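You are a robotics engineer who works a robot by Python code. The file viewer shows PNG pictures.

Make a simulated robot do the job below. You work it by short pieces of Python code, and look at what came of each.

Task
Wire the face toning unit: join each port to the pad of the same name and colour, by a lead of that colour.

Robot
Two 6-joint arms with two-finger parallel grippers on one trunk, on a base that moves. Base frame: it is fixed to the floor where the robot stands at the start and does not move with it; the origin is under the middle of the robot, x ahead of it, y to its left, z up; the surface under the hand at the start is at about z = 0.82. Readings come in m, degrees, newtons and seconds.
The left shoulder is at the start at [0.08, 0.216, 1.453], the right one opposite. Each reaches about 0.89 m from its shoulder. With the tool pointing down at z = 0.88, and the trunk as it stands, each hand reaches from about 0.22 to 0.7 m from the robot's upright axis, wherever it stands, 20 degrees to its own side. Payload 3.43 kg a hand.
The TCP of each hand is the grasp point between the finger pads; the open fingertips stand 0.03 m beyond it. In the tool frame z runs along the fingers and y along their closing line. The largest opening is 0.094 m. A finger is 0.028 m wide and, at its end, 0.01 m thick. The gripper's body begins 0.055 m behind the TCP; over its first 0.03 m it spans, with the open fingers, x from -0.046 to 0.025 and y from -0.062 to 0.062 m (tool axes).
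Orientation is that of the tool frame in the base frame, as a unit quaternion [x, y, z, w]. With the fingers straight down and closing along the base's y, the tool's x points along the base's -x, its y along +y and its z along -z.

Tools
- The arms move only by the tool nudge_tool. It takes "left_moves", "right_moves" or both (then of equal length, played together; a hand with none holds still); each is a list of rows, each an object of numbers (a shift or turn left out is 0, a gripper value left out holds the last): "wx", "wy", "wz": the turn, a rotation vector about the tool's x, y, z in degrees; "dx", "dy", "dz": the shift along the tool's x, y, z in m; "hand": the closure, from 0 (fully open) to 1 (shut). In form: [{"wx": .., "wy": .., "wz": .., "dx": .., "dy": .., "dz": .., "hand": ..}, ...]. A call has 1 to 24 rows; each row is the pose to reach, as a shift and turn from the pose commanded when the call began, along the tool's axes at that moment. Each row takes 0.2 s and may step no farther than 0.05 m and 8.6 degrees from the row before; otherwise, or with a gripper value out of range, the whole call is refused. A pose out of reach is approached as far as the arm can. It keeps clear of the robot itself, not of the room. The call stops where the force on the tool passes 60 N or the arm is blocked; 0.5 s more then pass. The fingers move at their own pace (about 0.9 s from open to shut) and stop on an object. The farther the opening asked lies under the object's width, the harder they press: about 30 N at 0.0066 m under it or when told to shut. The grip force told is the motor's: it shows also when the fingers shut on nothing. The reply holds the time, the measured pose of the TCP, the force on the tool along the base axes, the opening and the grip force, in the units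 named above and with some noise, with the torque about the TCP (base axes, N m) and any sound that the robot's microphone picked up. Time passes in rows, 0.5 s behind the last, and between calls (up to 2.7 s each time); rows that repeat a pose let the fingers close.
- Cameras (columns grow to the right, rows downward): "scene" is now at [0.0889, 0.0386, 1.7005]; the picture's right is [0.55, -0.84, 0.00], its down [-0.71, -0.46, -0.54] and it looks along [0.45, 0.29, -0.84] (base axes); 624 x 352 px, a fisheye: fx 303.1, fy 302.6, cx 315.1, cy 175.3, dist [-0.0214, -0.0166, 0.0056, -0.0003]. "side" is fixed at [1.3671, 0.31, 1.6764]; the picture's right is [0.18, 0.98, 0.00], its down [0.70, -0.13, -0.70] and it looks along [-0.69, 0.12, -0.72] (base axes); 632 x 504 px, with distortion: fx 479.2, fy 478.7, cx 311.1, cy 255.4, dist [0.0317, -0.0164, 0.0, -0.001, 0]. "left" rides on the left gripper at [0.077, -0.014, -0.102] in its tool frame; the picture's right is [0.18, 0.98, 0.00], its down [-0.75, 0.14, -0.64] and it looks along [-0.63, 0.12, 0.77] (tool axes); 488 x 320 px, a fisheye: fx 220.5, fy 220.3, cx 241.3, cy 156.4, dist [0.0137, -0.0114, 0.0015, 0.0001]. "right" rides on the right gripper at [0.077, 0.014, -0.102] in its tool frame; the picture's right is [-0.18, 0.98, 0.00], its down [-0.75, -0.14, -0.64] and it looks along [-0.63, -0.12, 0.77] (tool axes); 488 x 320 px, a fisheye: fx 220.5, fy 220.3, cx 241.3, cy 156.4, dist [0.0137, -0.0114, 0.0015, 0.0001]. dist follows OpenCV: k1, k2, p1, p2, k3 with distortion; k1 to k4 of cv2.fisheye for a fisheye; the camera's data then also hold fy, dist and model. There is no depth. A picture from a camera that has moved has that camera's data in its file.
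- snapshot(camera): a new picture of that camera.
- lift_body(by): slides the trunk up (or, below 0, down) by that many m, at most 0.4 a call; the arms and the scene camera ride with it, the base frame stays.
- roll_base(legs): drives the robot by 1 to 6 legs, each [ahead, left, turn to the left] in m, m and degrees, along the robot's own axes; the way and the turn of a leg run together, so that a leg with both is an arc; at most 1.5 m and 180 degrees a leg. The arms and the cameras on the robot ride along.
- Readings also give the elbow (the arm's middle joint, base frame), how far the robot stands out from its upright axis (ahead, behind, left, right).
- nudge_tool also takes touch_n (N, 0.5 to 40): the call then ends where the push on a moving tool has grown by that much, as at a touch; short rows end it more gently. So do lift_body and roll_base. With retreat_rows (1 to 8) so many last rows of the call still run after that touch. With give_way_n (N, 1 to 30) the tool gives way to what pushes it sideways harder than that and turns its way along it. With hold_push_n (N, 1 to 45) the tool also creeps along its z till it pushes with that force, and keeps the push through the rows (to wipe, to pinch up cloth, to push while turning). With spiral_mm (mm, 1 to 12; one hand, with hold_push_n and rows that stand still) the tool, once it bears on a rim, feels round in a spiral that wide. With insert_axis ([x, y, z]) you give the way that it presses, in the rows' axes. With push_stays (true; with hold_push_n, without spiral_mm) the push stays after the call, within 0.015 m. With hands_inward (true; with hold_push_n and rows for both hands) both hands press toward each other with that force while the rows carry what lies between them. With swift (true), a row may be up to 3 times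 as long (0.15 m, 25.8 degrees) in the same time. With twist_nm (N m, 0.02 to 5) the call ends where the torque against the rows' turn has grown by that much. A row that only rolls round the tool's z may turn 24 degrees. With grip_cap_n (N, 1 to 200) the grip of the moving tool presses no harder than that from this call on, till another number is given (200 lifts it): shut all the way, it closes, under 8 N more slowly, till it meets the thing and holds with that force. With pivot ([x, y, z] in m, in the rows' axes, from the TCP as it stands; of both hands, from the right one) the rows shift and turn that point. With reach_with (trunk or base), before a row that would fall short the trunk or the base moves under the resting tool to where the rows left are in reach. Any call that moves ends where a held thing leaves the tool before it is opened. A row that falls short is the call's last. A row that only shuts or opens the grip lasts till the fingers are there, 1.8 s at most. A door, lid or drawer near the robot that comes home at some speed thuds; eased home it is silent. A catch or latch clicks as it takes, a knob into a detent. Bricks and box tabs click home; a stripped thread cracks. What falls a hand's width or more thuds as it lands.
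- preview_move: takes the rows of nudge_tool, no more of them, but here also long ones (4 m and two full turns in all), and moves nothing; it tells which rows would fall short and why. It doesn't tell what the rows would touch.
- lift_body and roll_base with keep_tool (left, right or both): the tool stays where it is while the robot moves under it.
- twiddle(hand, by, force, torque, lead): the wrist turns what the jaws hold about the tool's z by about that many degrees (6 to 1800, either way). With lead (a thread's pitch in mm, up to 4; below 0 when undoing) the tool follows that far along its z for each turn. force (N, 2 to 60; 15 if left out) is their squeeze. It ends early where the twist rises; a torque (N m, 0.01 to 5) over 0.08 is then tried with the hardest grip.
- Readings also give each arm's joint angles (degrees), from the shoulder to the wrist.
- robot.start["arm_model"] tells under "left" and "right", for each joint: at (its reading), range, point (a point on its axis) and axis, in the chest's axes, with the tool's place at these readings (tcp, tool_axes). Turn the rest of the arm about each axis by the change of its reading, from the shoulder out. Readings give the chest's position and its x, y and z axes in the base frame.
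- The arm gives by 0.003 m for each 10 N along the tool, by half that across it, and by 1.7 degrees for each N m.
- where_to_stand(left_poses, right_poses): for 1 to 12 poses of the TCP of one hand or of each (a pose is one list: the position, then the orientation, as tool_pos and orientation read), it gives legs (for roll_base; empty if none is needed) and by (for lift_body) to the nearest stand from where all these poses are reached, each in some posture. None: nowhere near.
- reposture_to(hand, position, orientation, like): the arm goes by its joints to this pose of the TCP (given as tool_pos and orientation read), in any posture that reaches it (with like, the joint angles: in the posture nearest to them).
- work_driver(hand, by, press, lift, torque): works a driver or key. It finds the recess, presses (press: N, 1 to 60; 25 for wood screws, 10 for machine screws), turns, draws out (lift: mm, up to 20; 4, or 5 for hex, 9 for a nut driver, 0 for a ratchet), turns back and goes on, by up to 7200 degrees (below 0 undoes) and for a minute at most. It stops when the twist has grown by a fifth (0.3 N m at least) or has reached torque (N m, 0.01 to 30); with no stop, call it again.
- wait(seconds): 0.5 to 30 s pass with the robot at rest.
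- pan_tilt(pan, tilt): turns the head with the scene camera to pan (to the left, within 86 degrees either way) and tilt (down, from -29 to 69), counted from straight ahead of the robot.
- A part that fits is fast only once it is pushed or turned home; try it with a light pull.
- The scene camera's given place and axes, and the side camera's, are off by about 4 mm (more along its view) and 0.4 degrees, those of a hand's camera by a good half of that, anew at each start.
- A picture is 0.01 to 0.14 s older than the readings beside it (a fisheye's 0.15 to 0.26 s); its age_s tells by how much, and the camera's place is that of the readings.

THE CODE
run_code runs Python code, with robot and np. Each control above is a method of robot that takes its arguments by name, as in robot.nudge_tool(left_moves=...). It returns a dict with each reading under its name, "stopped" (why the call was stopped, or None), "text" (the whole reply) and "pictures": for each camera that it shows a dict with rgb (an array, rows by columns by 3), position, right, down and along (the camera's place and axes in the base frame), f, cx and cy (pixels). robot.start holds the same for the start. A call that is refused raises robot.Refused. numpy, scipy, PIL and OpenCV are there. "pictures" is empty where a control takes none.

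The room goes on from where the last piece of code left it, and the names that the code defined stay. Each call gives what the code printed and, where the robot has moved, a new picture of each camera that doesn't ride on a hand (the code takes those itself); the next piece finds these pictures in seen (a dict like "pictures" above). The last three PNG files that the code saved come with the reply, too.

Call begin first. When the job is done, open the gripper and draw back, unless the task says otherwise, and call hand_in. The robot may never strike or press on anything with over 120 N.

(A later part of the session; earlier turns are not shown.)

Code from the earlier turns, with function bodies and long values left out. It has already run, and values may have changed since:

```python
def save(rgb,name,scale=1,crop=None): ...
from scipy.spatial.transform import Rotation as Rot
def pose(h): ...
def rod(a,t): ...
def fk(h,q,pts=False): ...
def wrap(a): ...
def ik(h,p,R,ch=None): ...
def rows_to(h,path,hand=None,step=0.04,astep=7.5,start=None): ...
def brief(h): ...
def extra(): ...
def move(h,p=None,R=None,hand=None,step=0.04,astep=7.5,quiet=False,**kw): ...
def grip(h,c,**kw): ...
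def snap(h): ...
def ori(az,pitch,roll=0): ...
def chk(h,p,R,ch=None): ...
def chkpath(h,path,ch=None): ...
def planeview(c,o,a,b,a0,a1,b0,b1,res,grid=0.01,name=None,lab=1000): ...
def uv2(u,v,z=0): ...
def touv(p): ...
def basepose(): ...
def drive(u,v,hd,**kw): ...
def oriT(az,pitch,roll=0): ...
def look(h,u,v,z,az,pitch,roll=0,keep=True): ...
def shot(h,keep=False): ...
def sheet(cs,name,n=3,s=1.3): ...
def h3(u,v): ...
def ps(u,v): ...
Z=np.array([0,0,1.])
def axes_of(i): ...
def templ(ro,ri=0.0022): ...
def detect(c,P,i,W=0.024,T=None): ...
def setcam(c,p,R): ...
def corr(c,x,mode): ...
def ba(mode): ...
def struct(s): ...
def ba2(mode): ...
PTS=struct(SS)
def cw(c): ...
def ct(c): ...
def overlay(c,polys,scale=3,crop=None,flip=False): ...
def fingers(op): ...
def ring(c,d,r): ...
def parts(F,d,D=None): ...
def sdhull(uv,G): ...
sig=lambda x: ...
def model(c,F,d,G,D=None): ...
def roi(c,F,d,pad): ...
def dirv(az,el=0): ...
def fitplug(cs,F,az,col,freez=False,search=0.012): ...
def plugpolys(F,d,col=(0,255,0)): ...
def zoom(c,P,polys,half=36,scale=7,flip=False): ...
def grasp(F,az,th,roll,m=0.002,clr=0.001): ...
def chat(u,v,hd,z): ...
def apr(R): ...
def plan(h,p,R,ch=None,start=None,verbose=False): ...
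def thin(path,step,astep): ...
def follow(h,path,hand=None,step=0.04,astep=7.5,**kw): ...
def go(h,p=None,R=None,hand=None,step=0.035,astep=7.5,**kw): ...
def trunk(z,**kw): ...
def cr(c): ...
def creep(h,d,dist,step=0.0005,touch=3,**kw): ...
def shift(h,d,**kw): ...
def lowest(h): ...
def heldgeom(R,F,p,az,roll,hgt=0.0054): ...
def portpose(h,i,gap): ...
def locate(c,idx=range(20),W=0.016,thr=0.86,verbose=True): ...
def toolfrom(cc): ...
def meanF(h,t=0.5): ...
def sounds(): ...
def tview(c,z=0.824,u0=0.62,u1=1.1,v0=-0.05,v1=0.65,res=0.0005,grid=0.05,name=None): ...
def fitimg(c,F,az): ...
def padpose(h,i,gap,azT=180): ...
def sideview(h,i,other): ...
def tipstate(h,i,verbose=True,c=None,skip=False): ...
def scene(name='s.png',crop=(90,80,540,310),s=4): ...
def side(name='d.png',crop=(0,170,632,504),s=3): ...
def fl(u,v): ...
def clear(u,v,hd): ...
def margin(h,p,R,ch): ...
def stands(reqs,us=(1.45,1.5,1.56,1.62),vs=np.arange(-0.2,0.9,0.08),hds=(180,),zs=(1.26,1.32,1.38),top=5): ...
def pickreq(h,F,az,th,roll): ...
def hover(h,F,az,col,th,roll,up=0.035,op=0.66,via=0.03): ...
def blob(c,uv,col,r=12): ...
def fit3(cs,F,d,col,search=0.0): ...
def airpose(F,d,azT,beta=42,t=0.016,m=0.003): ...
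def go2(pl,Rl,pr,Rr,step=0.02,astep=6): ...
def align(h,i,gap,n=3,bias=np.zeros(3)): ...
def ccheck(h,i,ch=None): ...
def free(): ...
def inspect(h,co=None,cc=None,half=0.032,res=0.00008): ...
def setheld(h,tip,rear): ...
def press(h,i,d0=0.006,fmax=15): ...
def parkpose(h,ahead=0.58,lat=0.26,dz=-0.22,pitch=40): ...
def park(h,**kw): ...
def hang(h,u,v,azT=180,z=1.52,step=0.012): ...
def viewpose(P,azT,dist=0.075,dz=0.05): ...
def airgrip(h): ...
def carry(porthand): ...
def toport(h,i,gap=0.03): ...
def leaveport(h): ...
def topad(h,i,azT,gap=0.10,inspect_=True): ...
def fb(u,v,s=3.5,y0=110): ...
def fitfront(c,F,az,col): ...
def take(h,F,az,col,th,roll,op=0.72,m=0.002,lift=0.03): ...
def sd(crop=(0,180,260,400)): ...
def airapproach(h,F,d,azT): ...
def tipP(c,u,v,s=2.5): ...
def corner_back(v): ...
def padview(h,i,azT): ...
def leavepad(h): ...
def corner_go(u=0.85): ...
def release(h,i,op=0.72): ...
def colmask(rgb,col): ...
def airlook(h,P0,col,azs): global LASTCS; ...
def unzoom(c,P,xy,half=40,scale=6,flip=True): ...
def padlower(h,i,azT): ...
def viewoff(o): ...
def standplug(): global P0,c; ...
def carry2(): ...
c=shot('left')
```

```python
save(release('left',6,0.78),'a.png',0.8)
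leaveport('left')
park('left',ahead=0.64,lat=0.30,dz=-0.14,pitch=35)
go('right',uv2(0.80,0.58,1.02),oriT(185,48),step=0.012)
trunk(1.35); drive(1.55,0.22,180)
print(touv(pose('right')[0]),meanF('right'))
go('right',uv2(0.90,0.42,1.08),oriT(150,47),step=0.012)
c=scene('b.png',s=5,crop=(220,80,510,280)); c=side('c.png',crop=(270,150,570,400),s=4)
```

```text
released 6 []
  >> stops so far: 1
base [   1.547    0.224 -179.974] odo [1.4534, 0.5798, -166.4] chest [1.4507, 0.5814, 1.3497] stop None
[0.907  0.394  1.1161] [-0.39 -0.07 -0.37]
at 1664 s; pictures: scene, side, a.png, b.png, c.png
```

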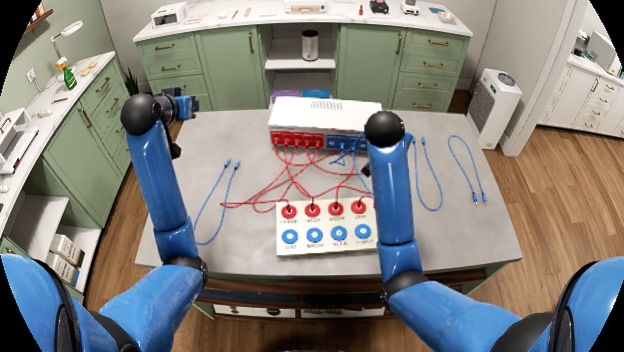

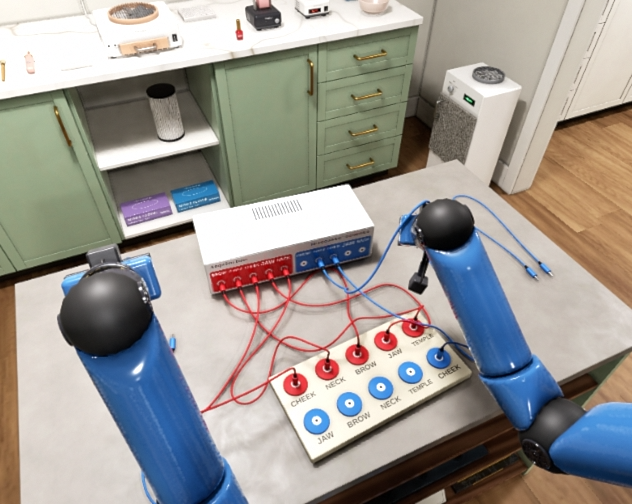

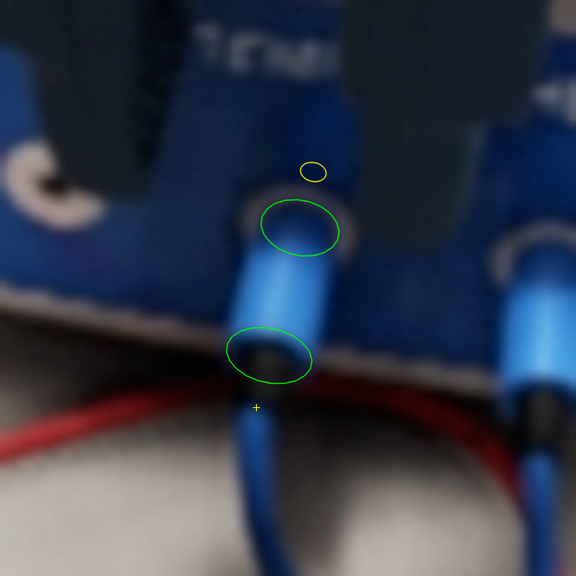

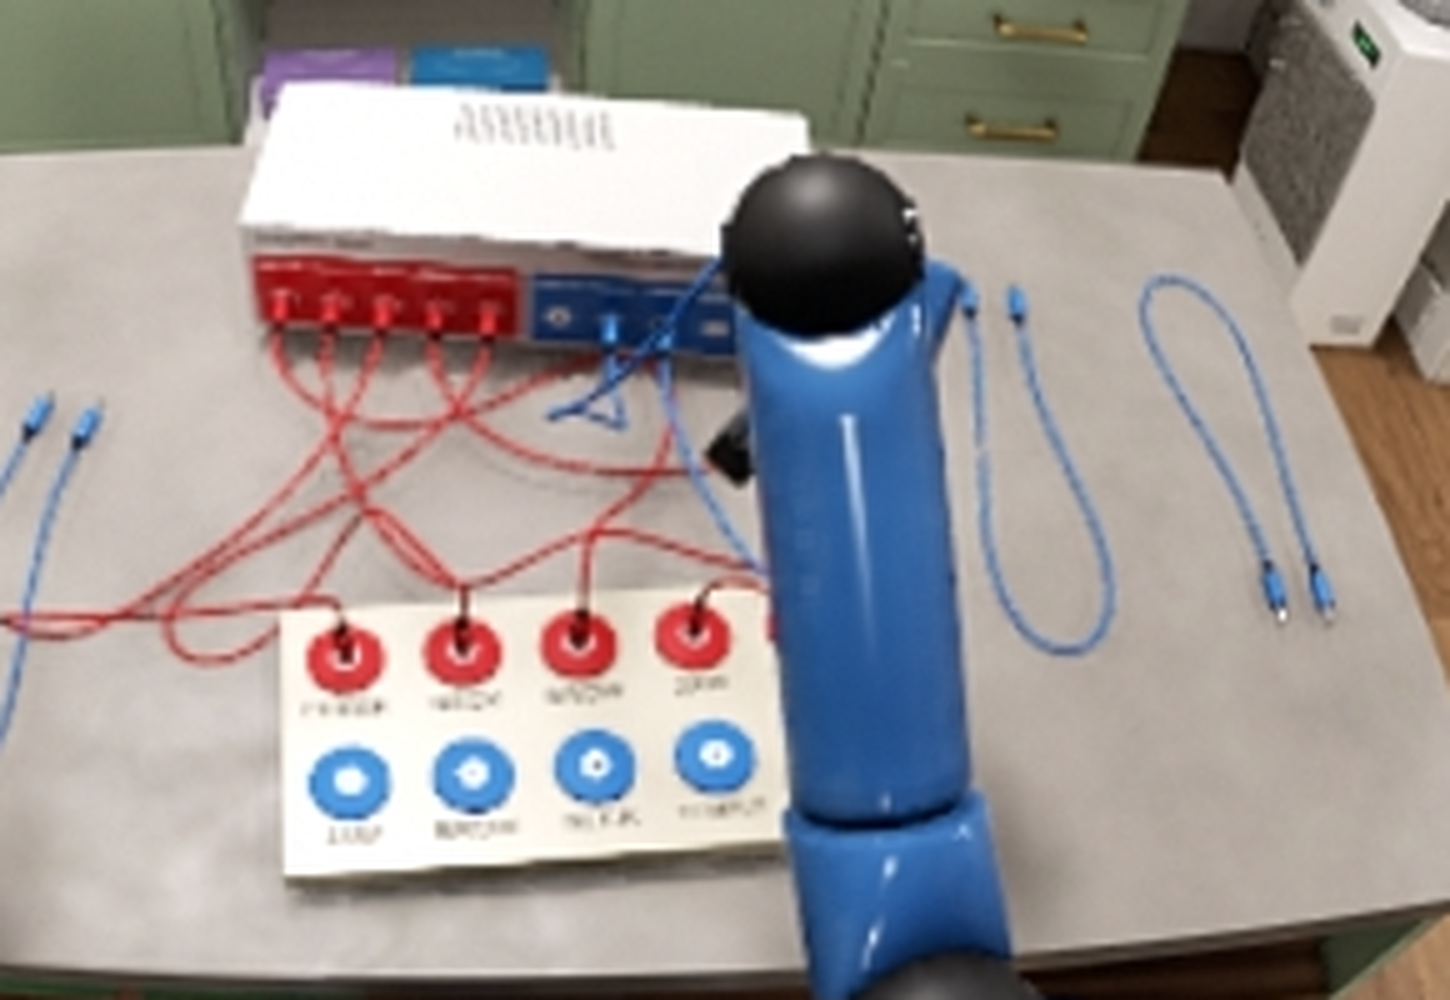

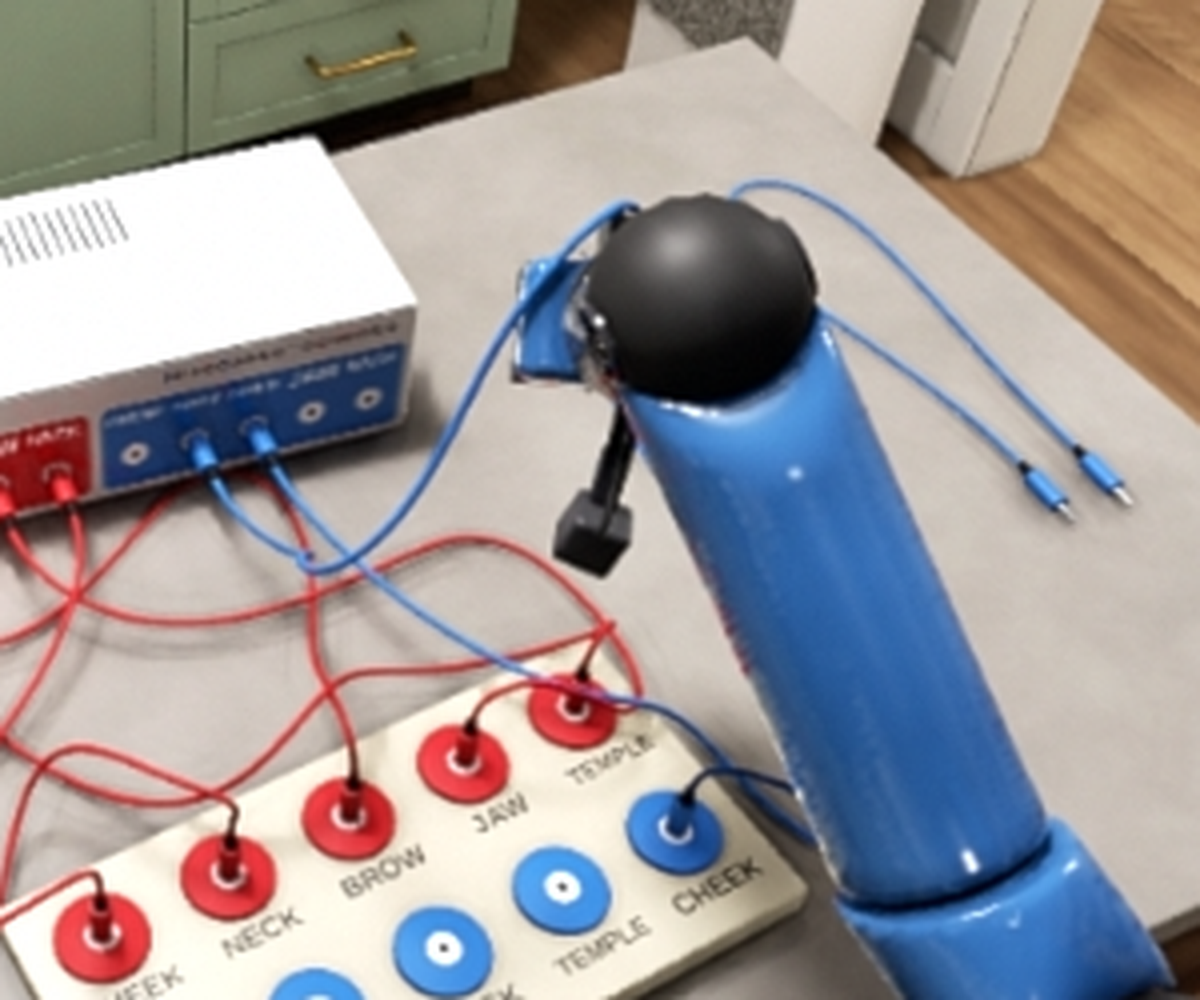

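```python
go('right',uv2(0.96,0.44,1.04),oriT(215,60),step=0.012)
c=side('a.png',crop=(270,150,570,400),s=4)
p,R=padpose('right',18,0.15,170)
go('right',p,R,step=0.012)
c=scene('b.png',s=5,crop=(220,80,510,280)); c=side('c.png',crop=(270,150,570,400),s=4)
```

```text
at 1669 s; pictures: scene, side, a.png, b.png, c.png
```

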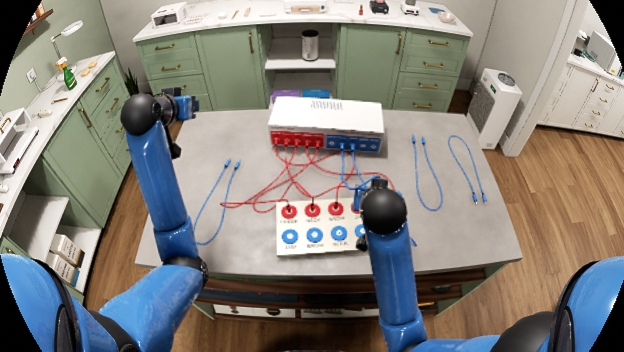

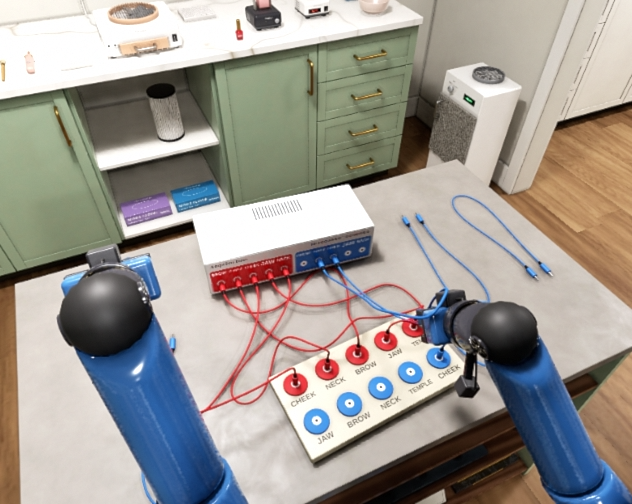

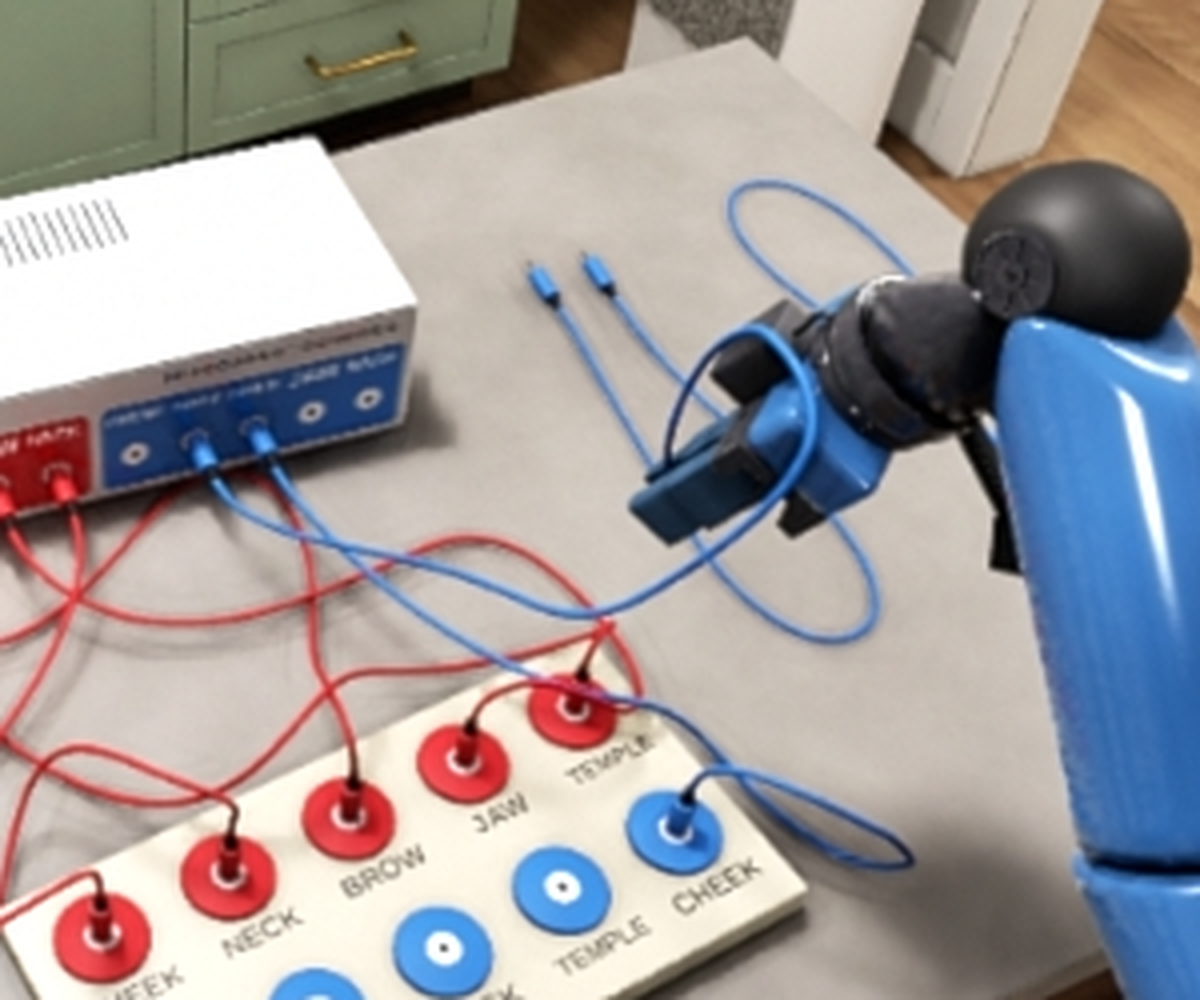

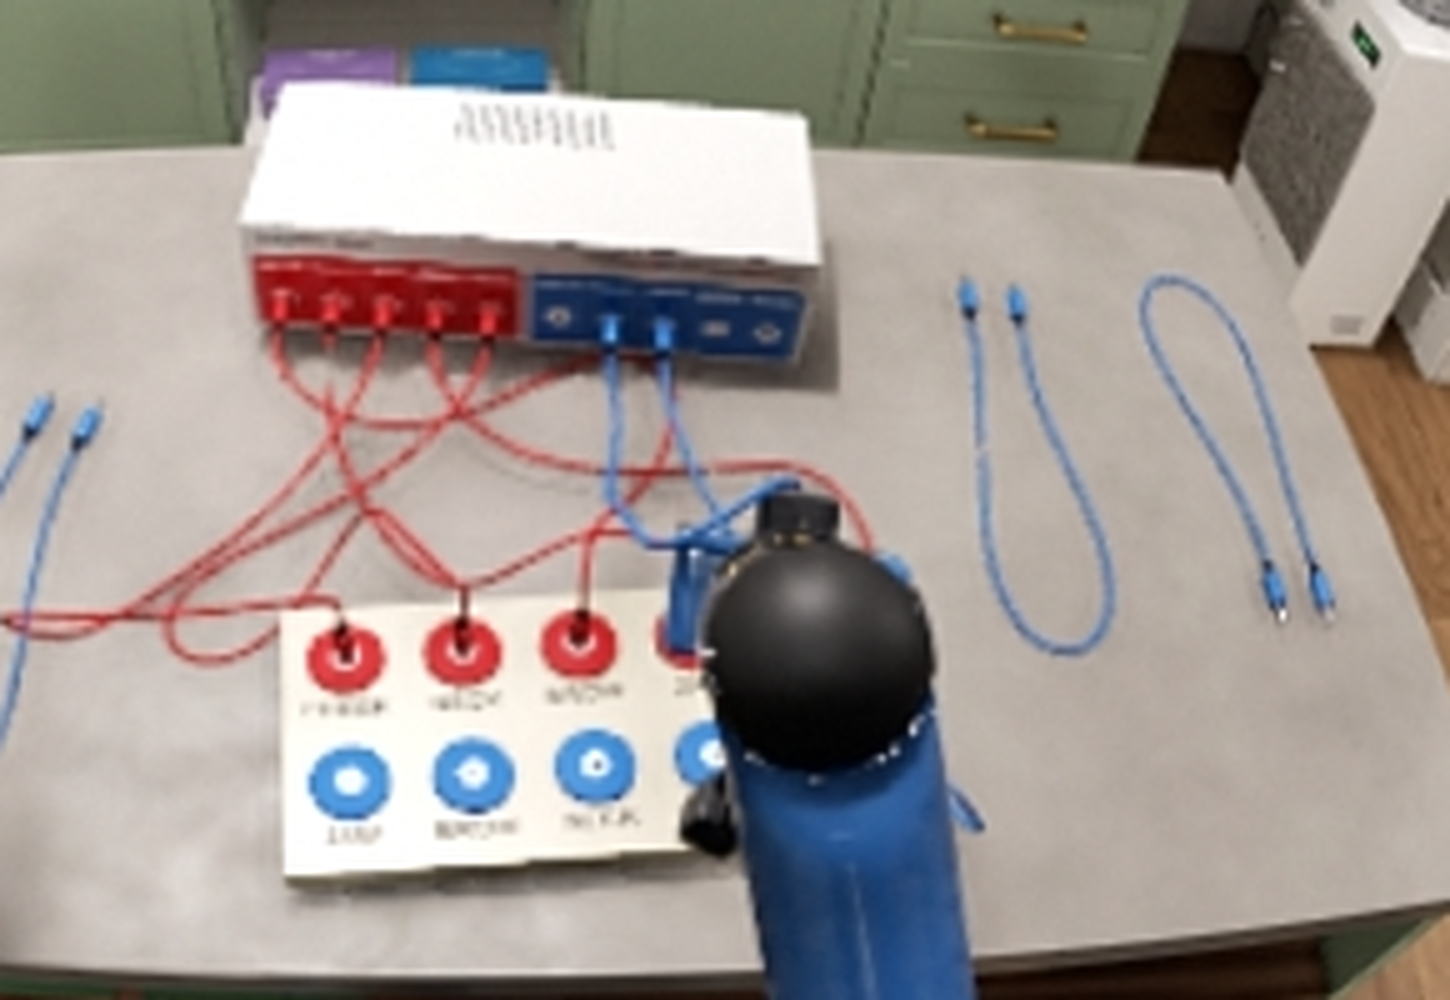

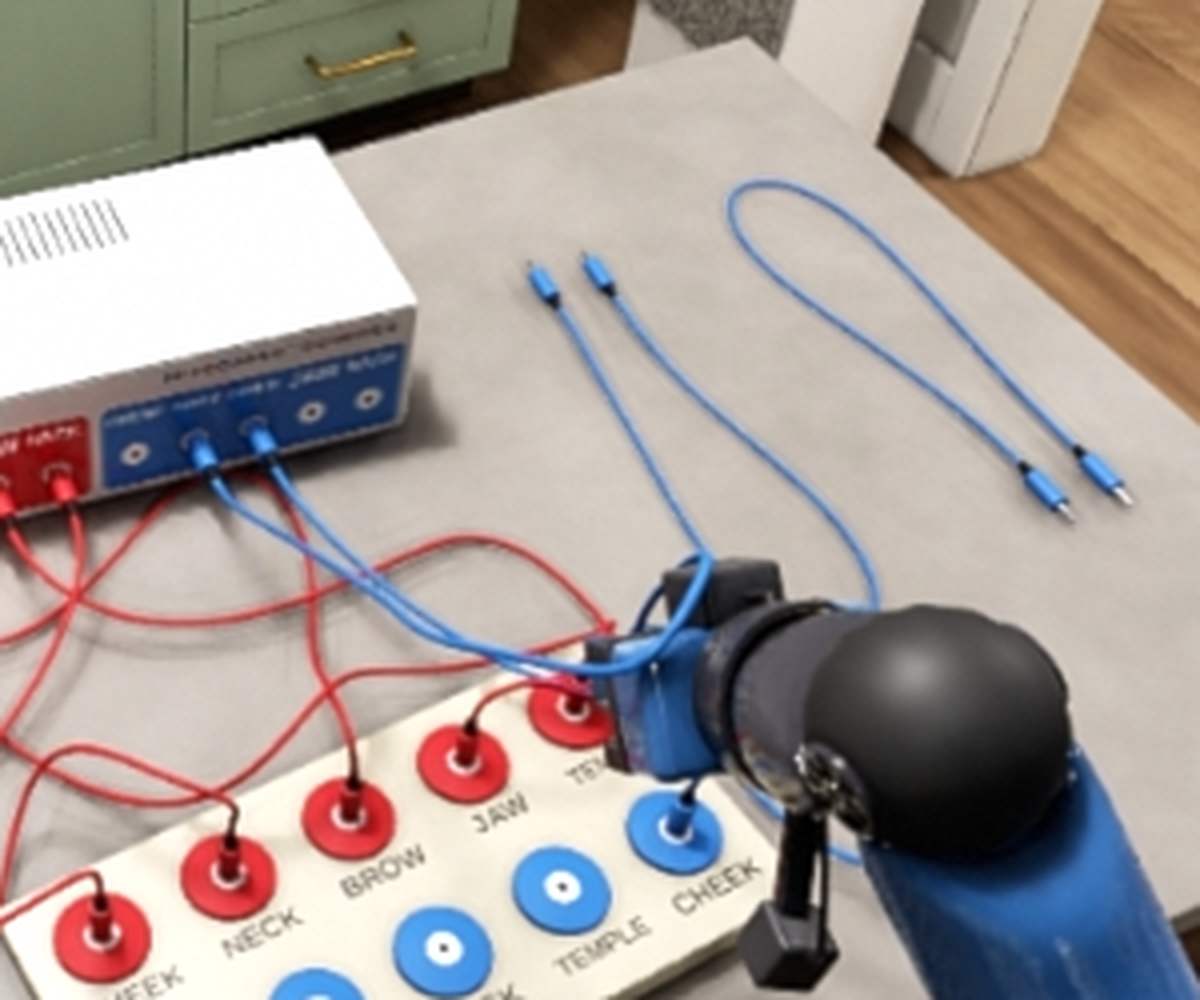

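```python
R0=oriT(185,52); fw=dirv(185+13.6)
Rr=Rot.from_rotvec(-fw*np.radians(38)).as_matrix()@R0
lf=np.cross(Z,fw); y=R0.T@lf; print('left side z',(Rr@y)[2], chk('right',uv2(0.98,0.42,1.07),Rr))
go('right',uv2(0.98,0.42,1.07),Rr,step=0.012)
c=side('a.png',crop=(270,150,570,400),s=4)
p,R=padpose('right',18,0.13,175)
go('right',p,R,step=0.012)
c=scene('b.png',s=5,crop=(220,80,510,280)); c=side('c.png',crop=(270,150,570,400),s=4)
```

```text
left side z -0.6156614753256584 (np.float64(21.2), array([-16.,  13.,   0., 121., -37., -94., -18.]))
at 1674 s; pictures: scene, side, a.png, b.png, c.png
```

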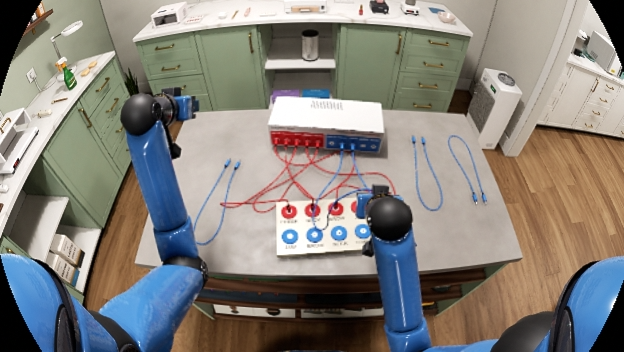

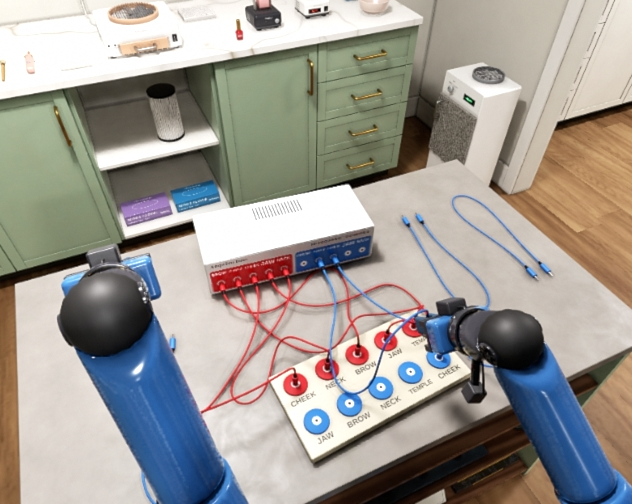

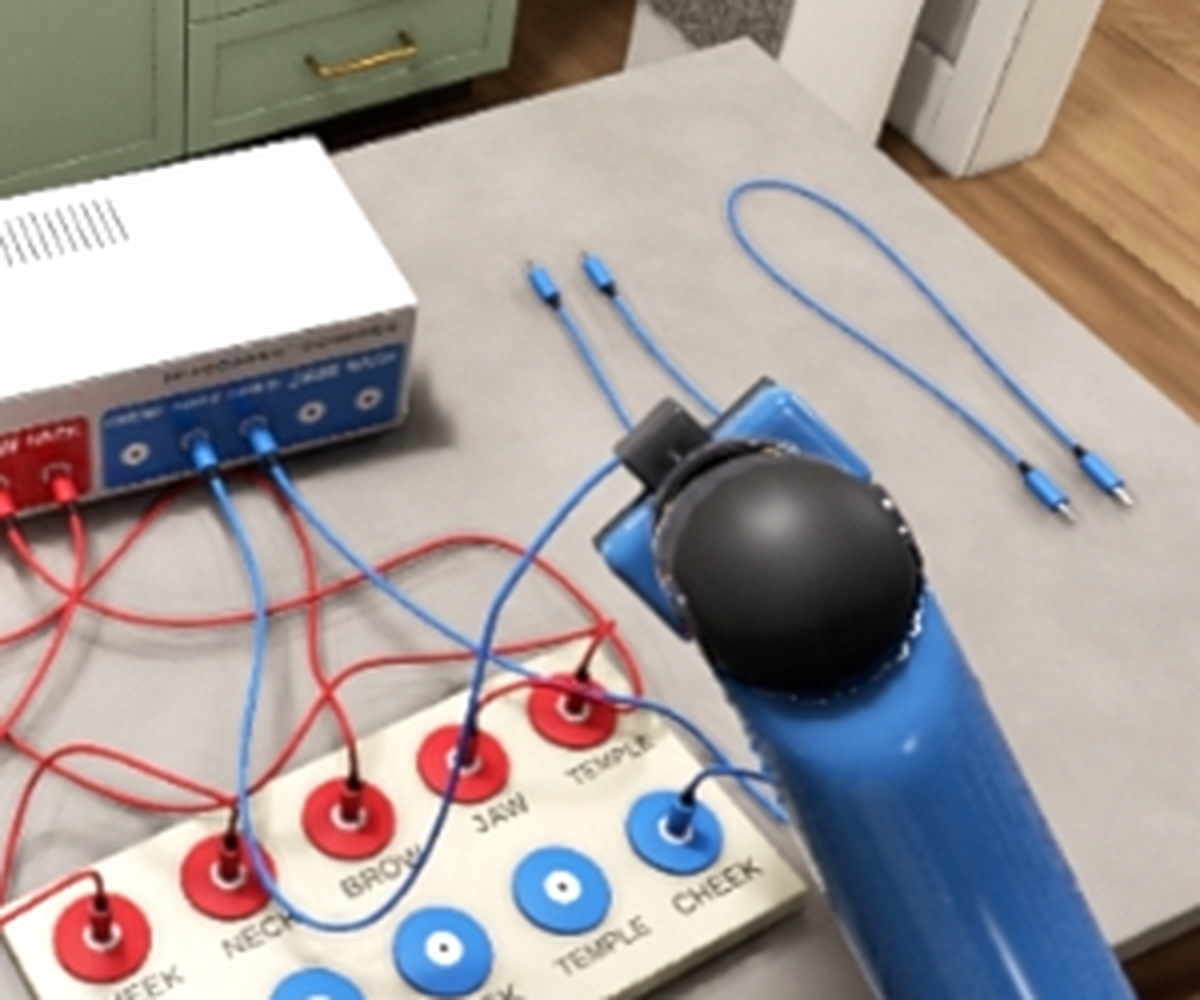

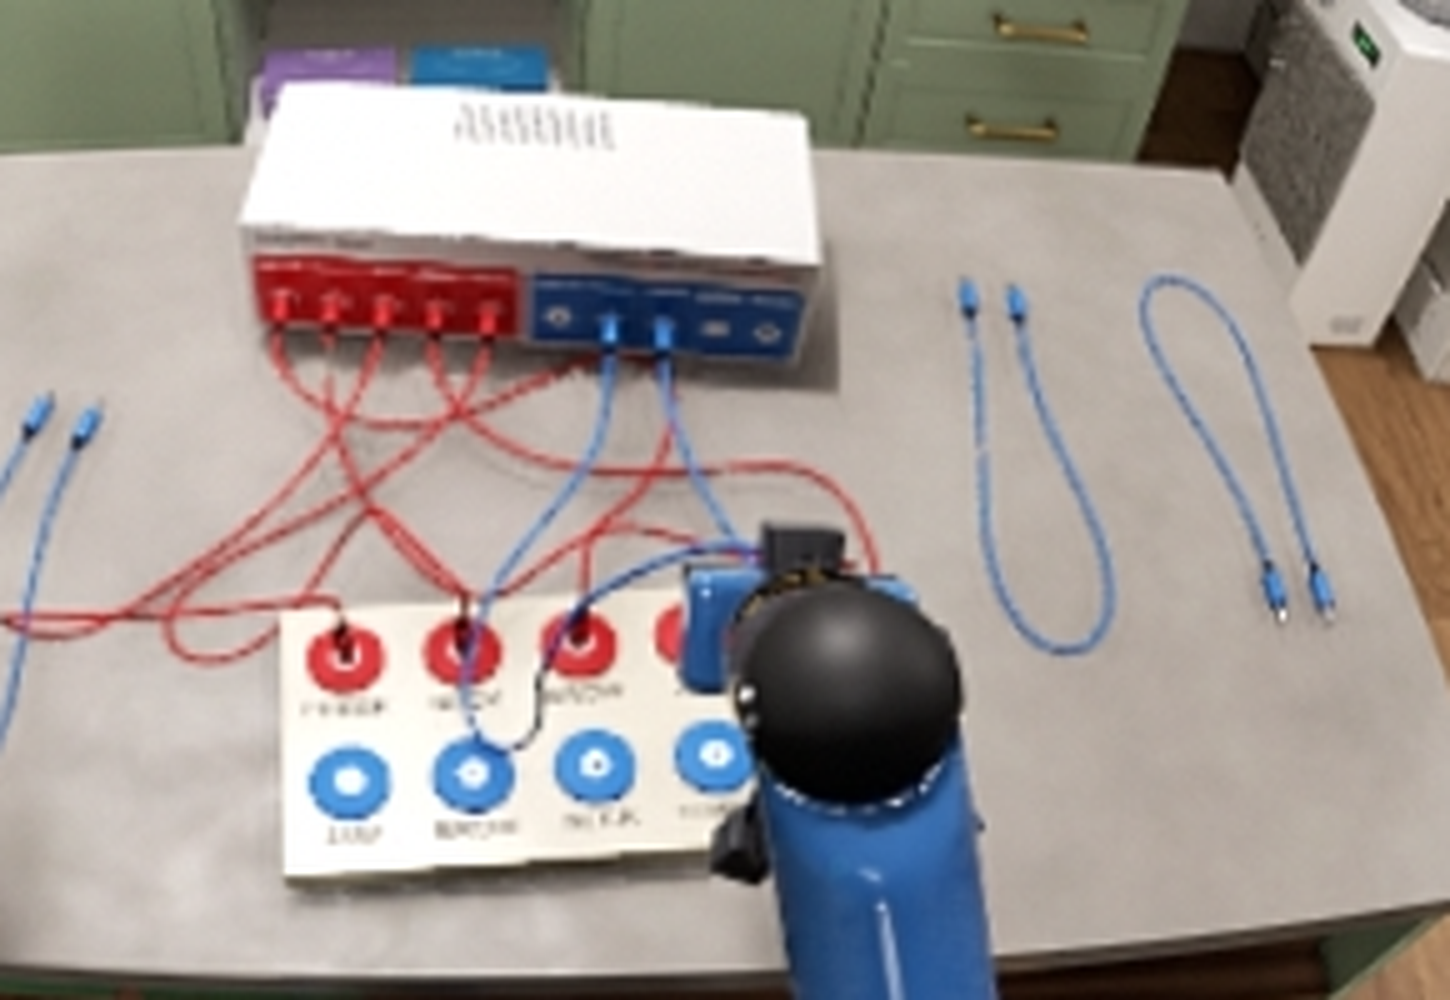

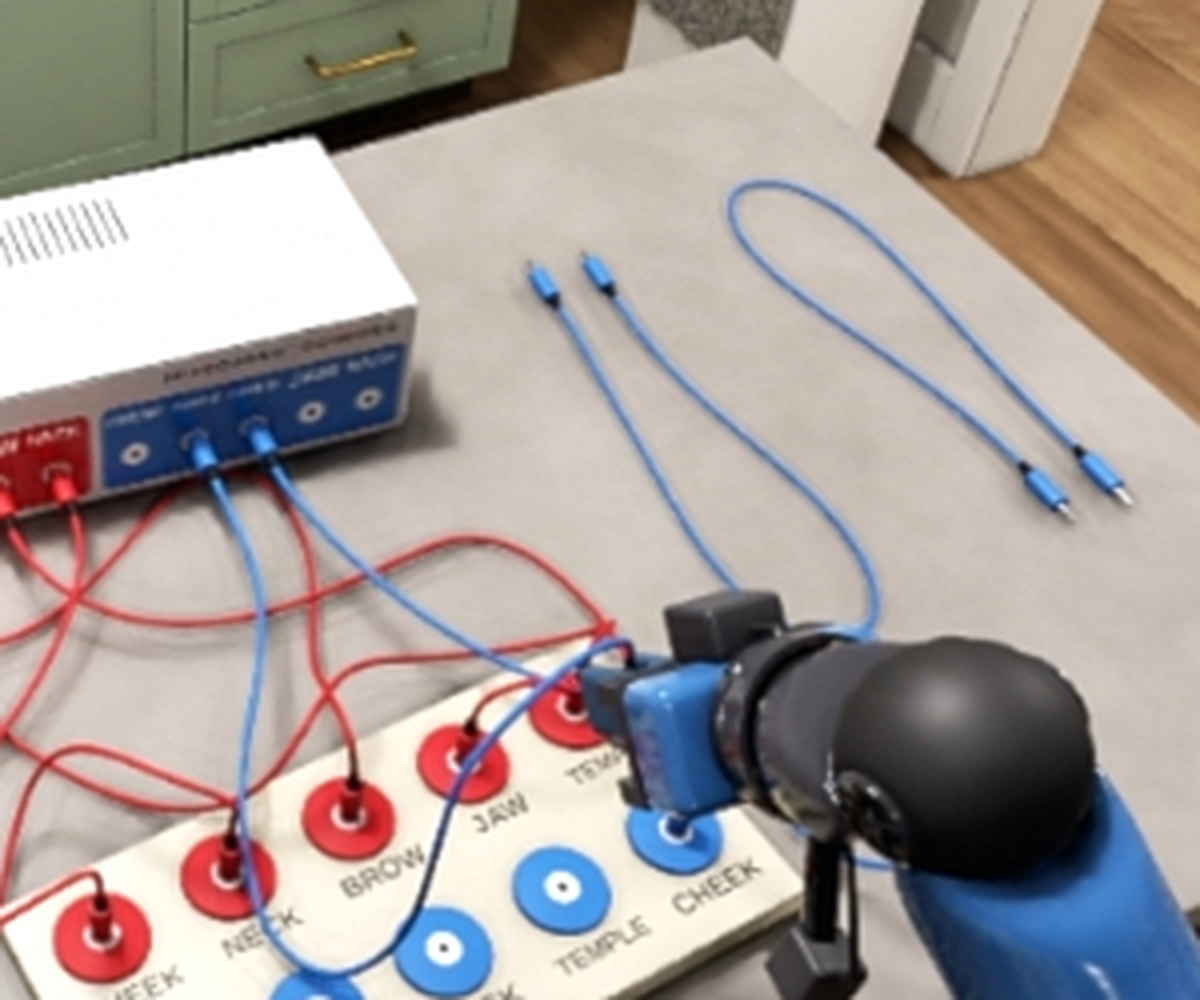

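```python
trunk(1.47)
go('right',uv2(0.96,0.42,1.25),oriT(180,45),step=0.012)
c=side('a.png',crop=(270,150,570,400),s=4)
go('right',uv2(0.86,0.47,1.22),oriT(185,45),step=0.012)
go('right',uv2(0.84,0.49,1.05),oriT(185,50),step=0.012)
c=side('b.png',crop=(270,150,570,400),s=4)
go('right',uv2(0.97,0.43,1.03),oriT(180,47),step=0.010)
c=side('c.png',crop=(270,150,570,400),s=4); print(meanF('right'))
```

```text
[0.4  0.05 0.07]
at 1691 s; pictures: scene, side, a.png, b.png, c.png
```

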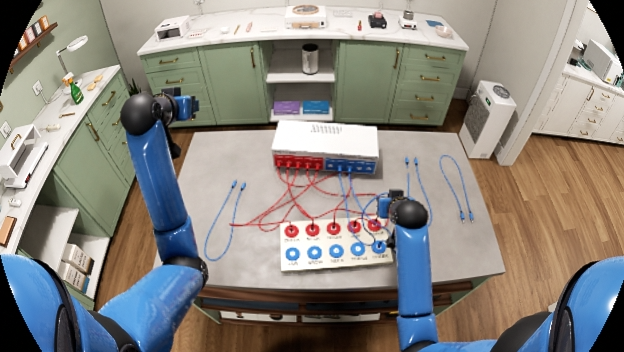

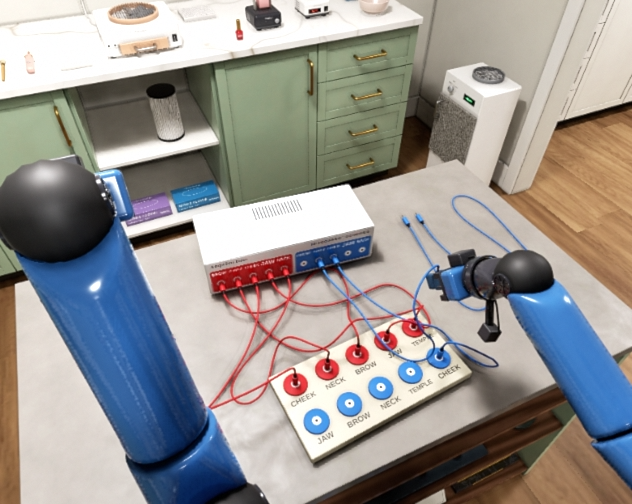

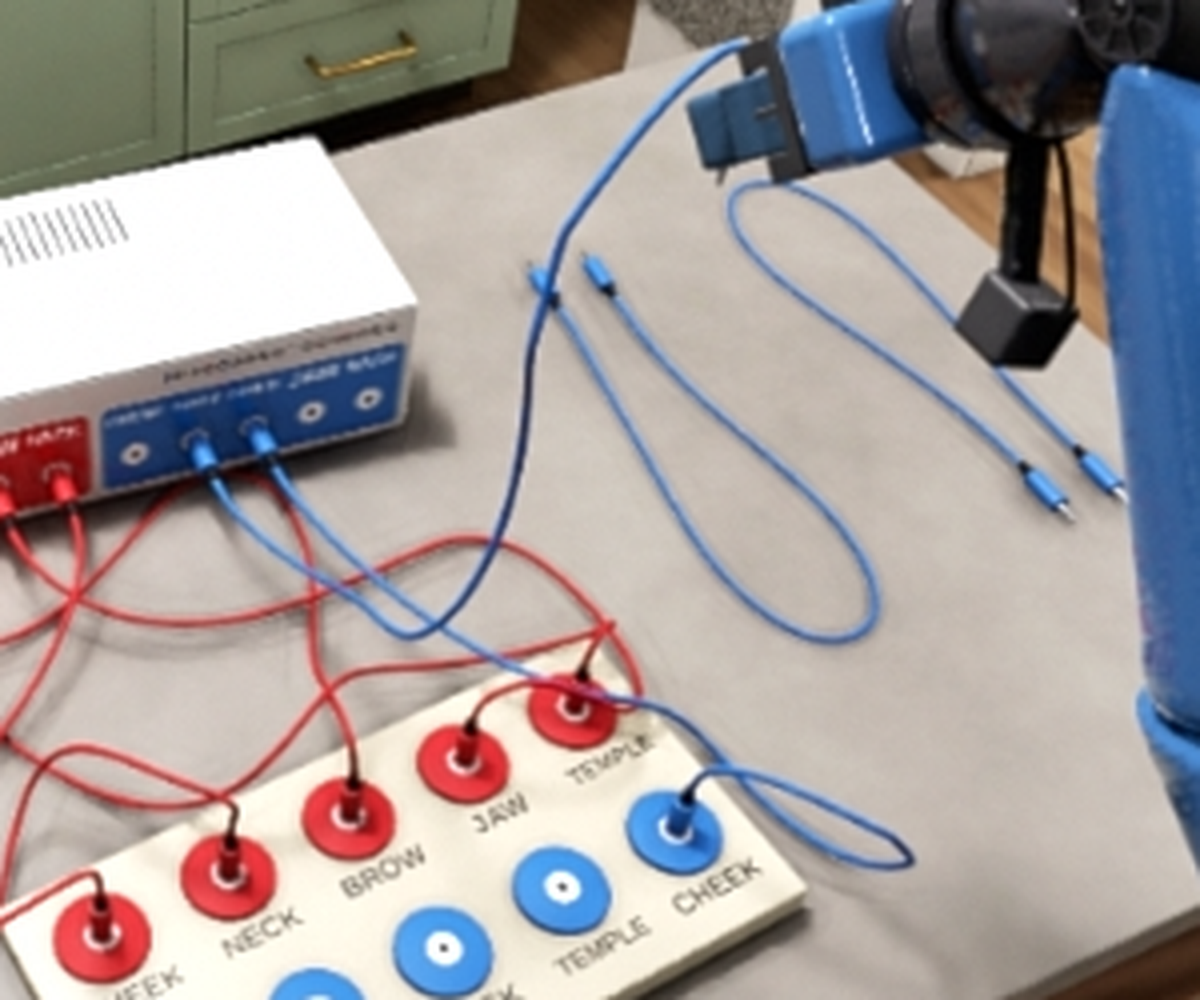

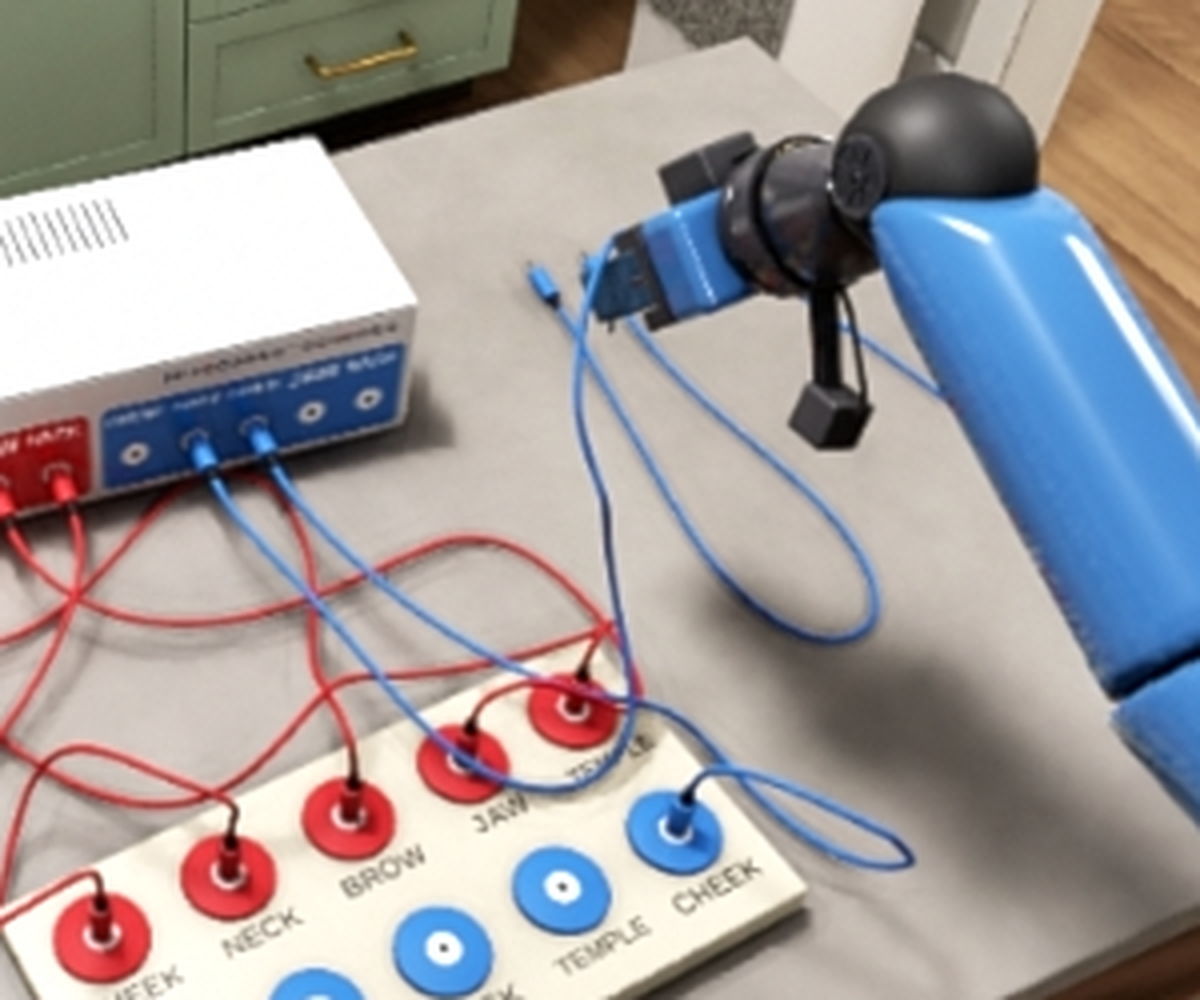

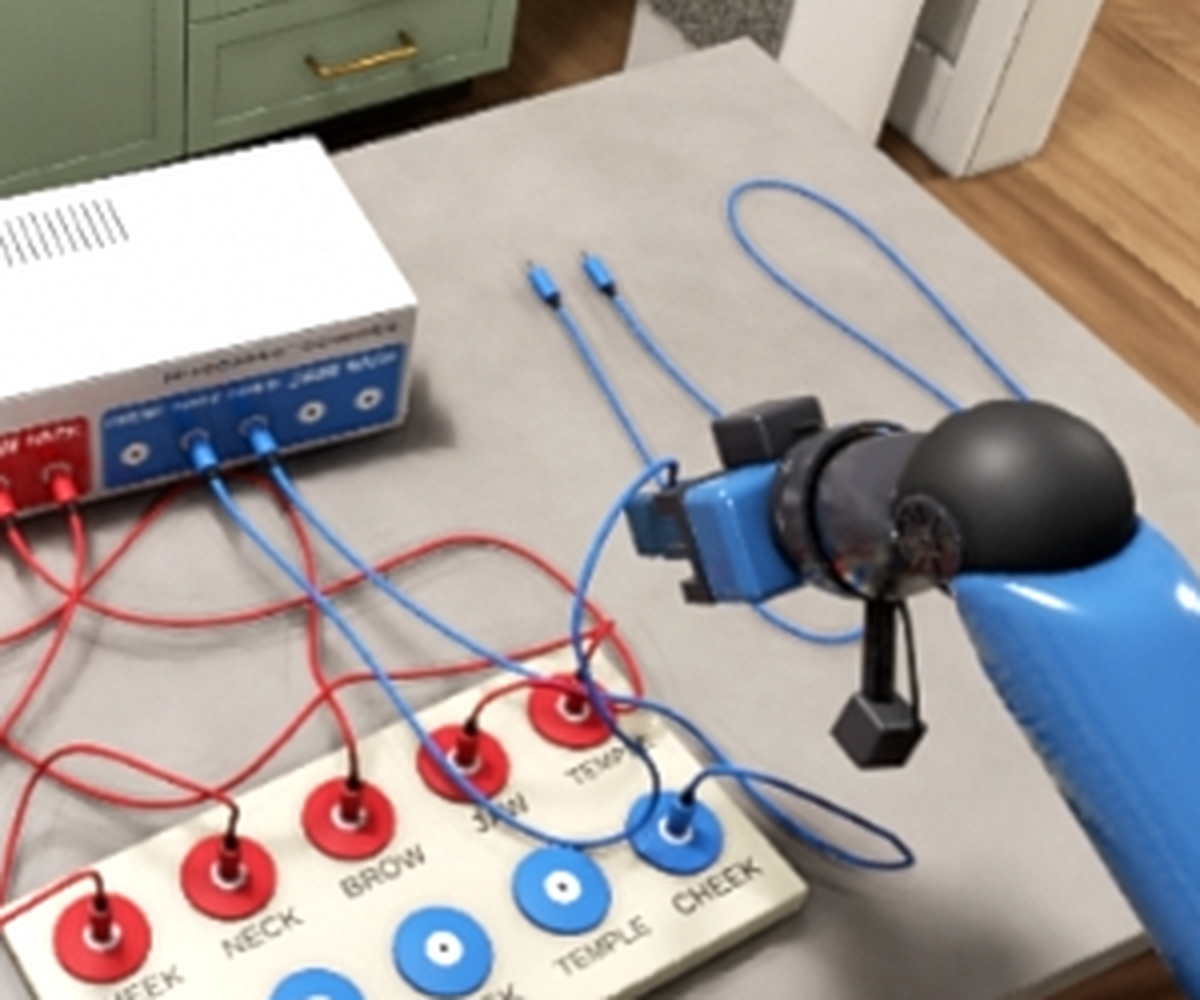

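```python
go('right',uv2(0.90,0.47,1.25),oriT(180,45),step=0.012)
go('right',uv2(0.84,0.64,1.16),oriT(175,45),step=0.012)
go('right',uv2(0.88,0.70,1.03),oriT(170,48),step=0.012)
c=side('a.png',crop=(270,150,600,420),s=3.6); print(meanF('right'))
go('right',uv2(1.03,0.62,1.02),oriT(165,48),step=0.010)
c=side('b.png',crop=(270,150,600,420),s=3.6); print(meanF('right'))
go('right',uv2(1.05,0.48,1.02),oriT(165,47),step=0.010)
c=side('c.png',crop=(270,150,600,420),s=3.6); print(meanF('right'))
```

```text
[ 0.11 -0.19 -0.07]
[ 0.25 -0.08 -0.19]
[0.01 0.04 0.07]
at 1714 s; pictures: scene, side, a.png, b.png, c.png
```

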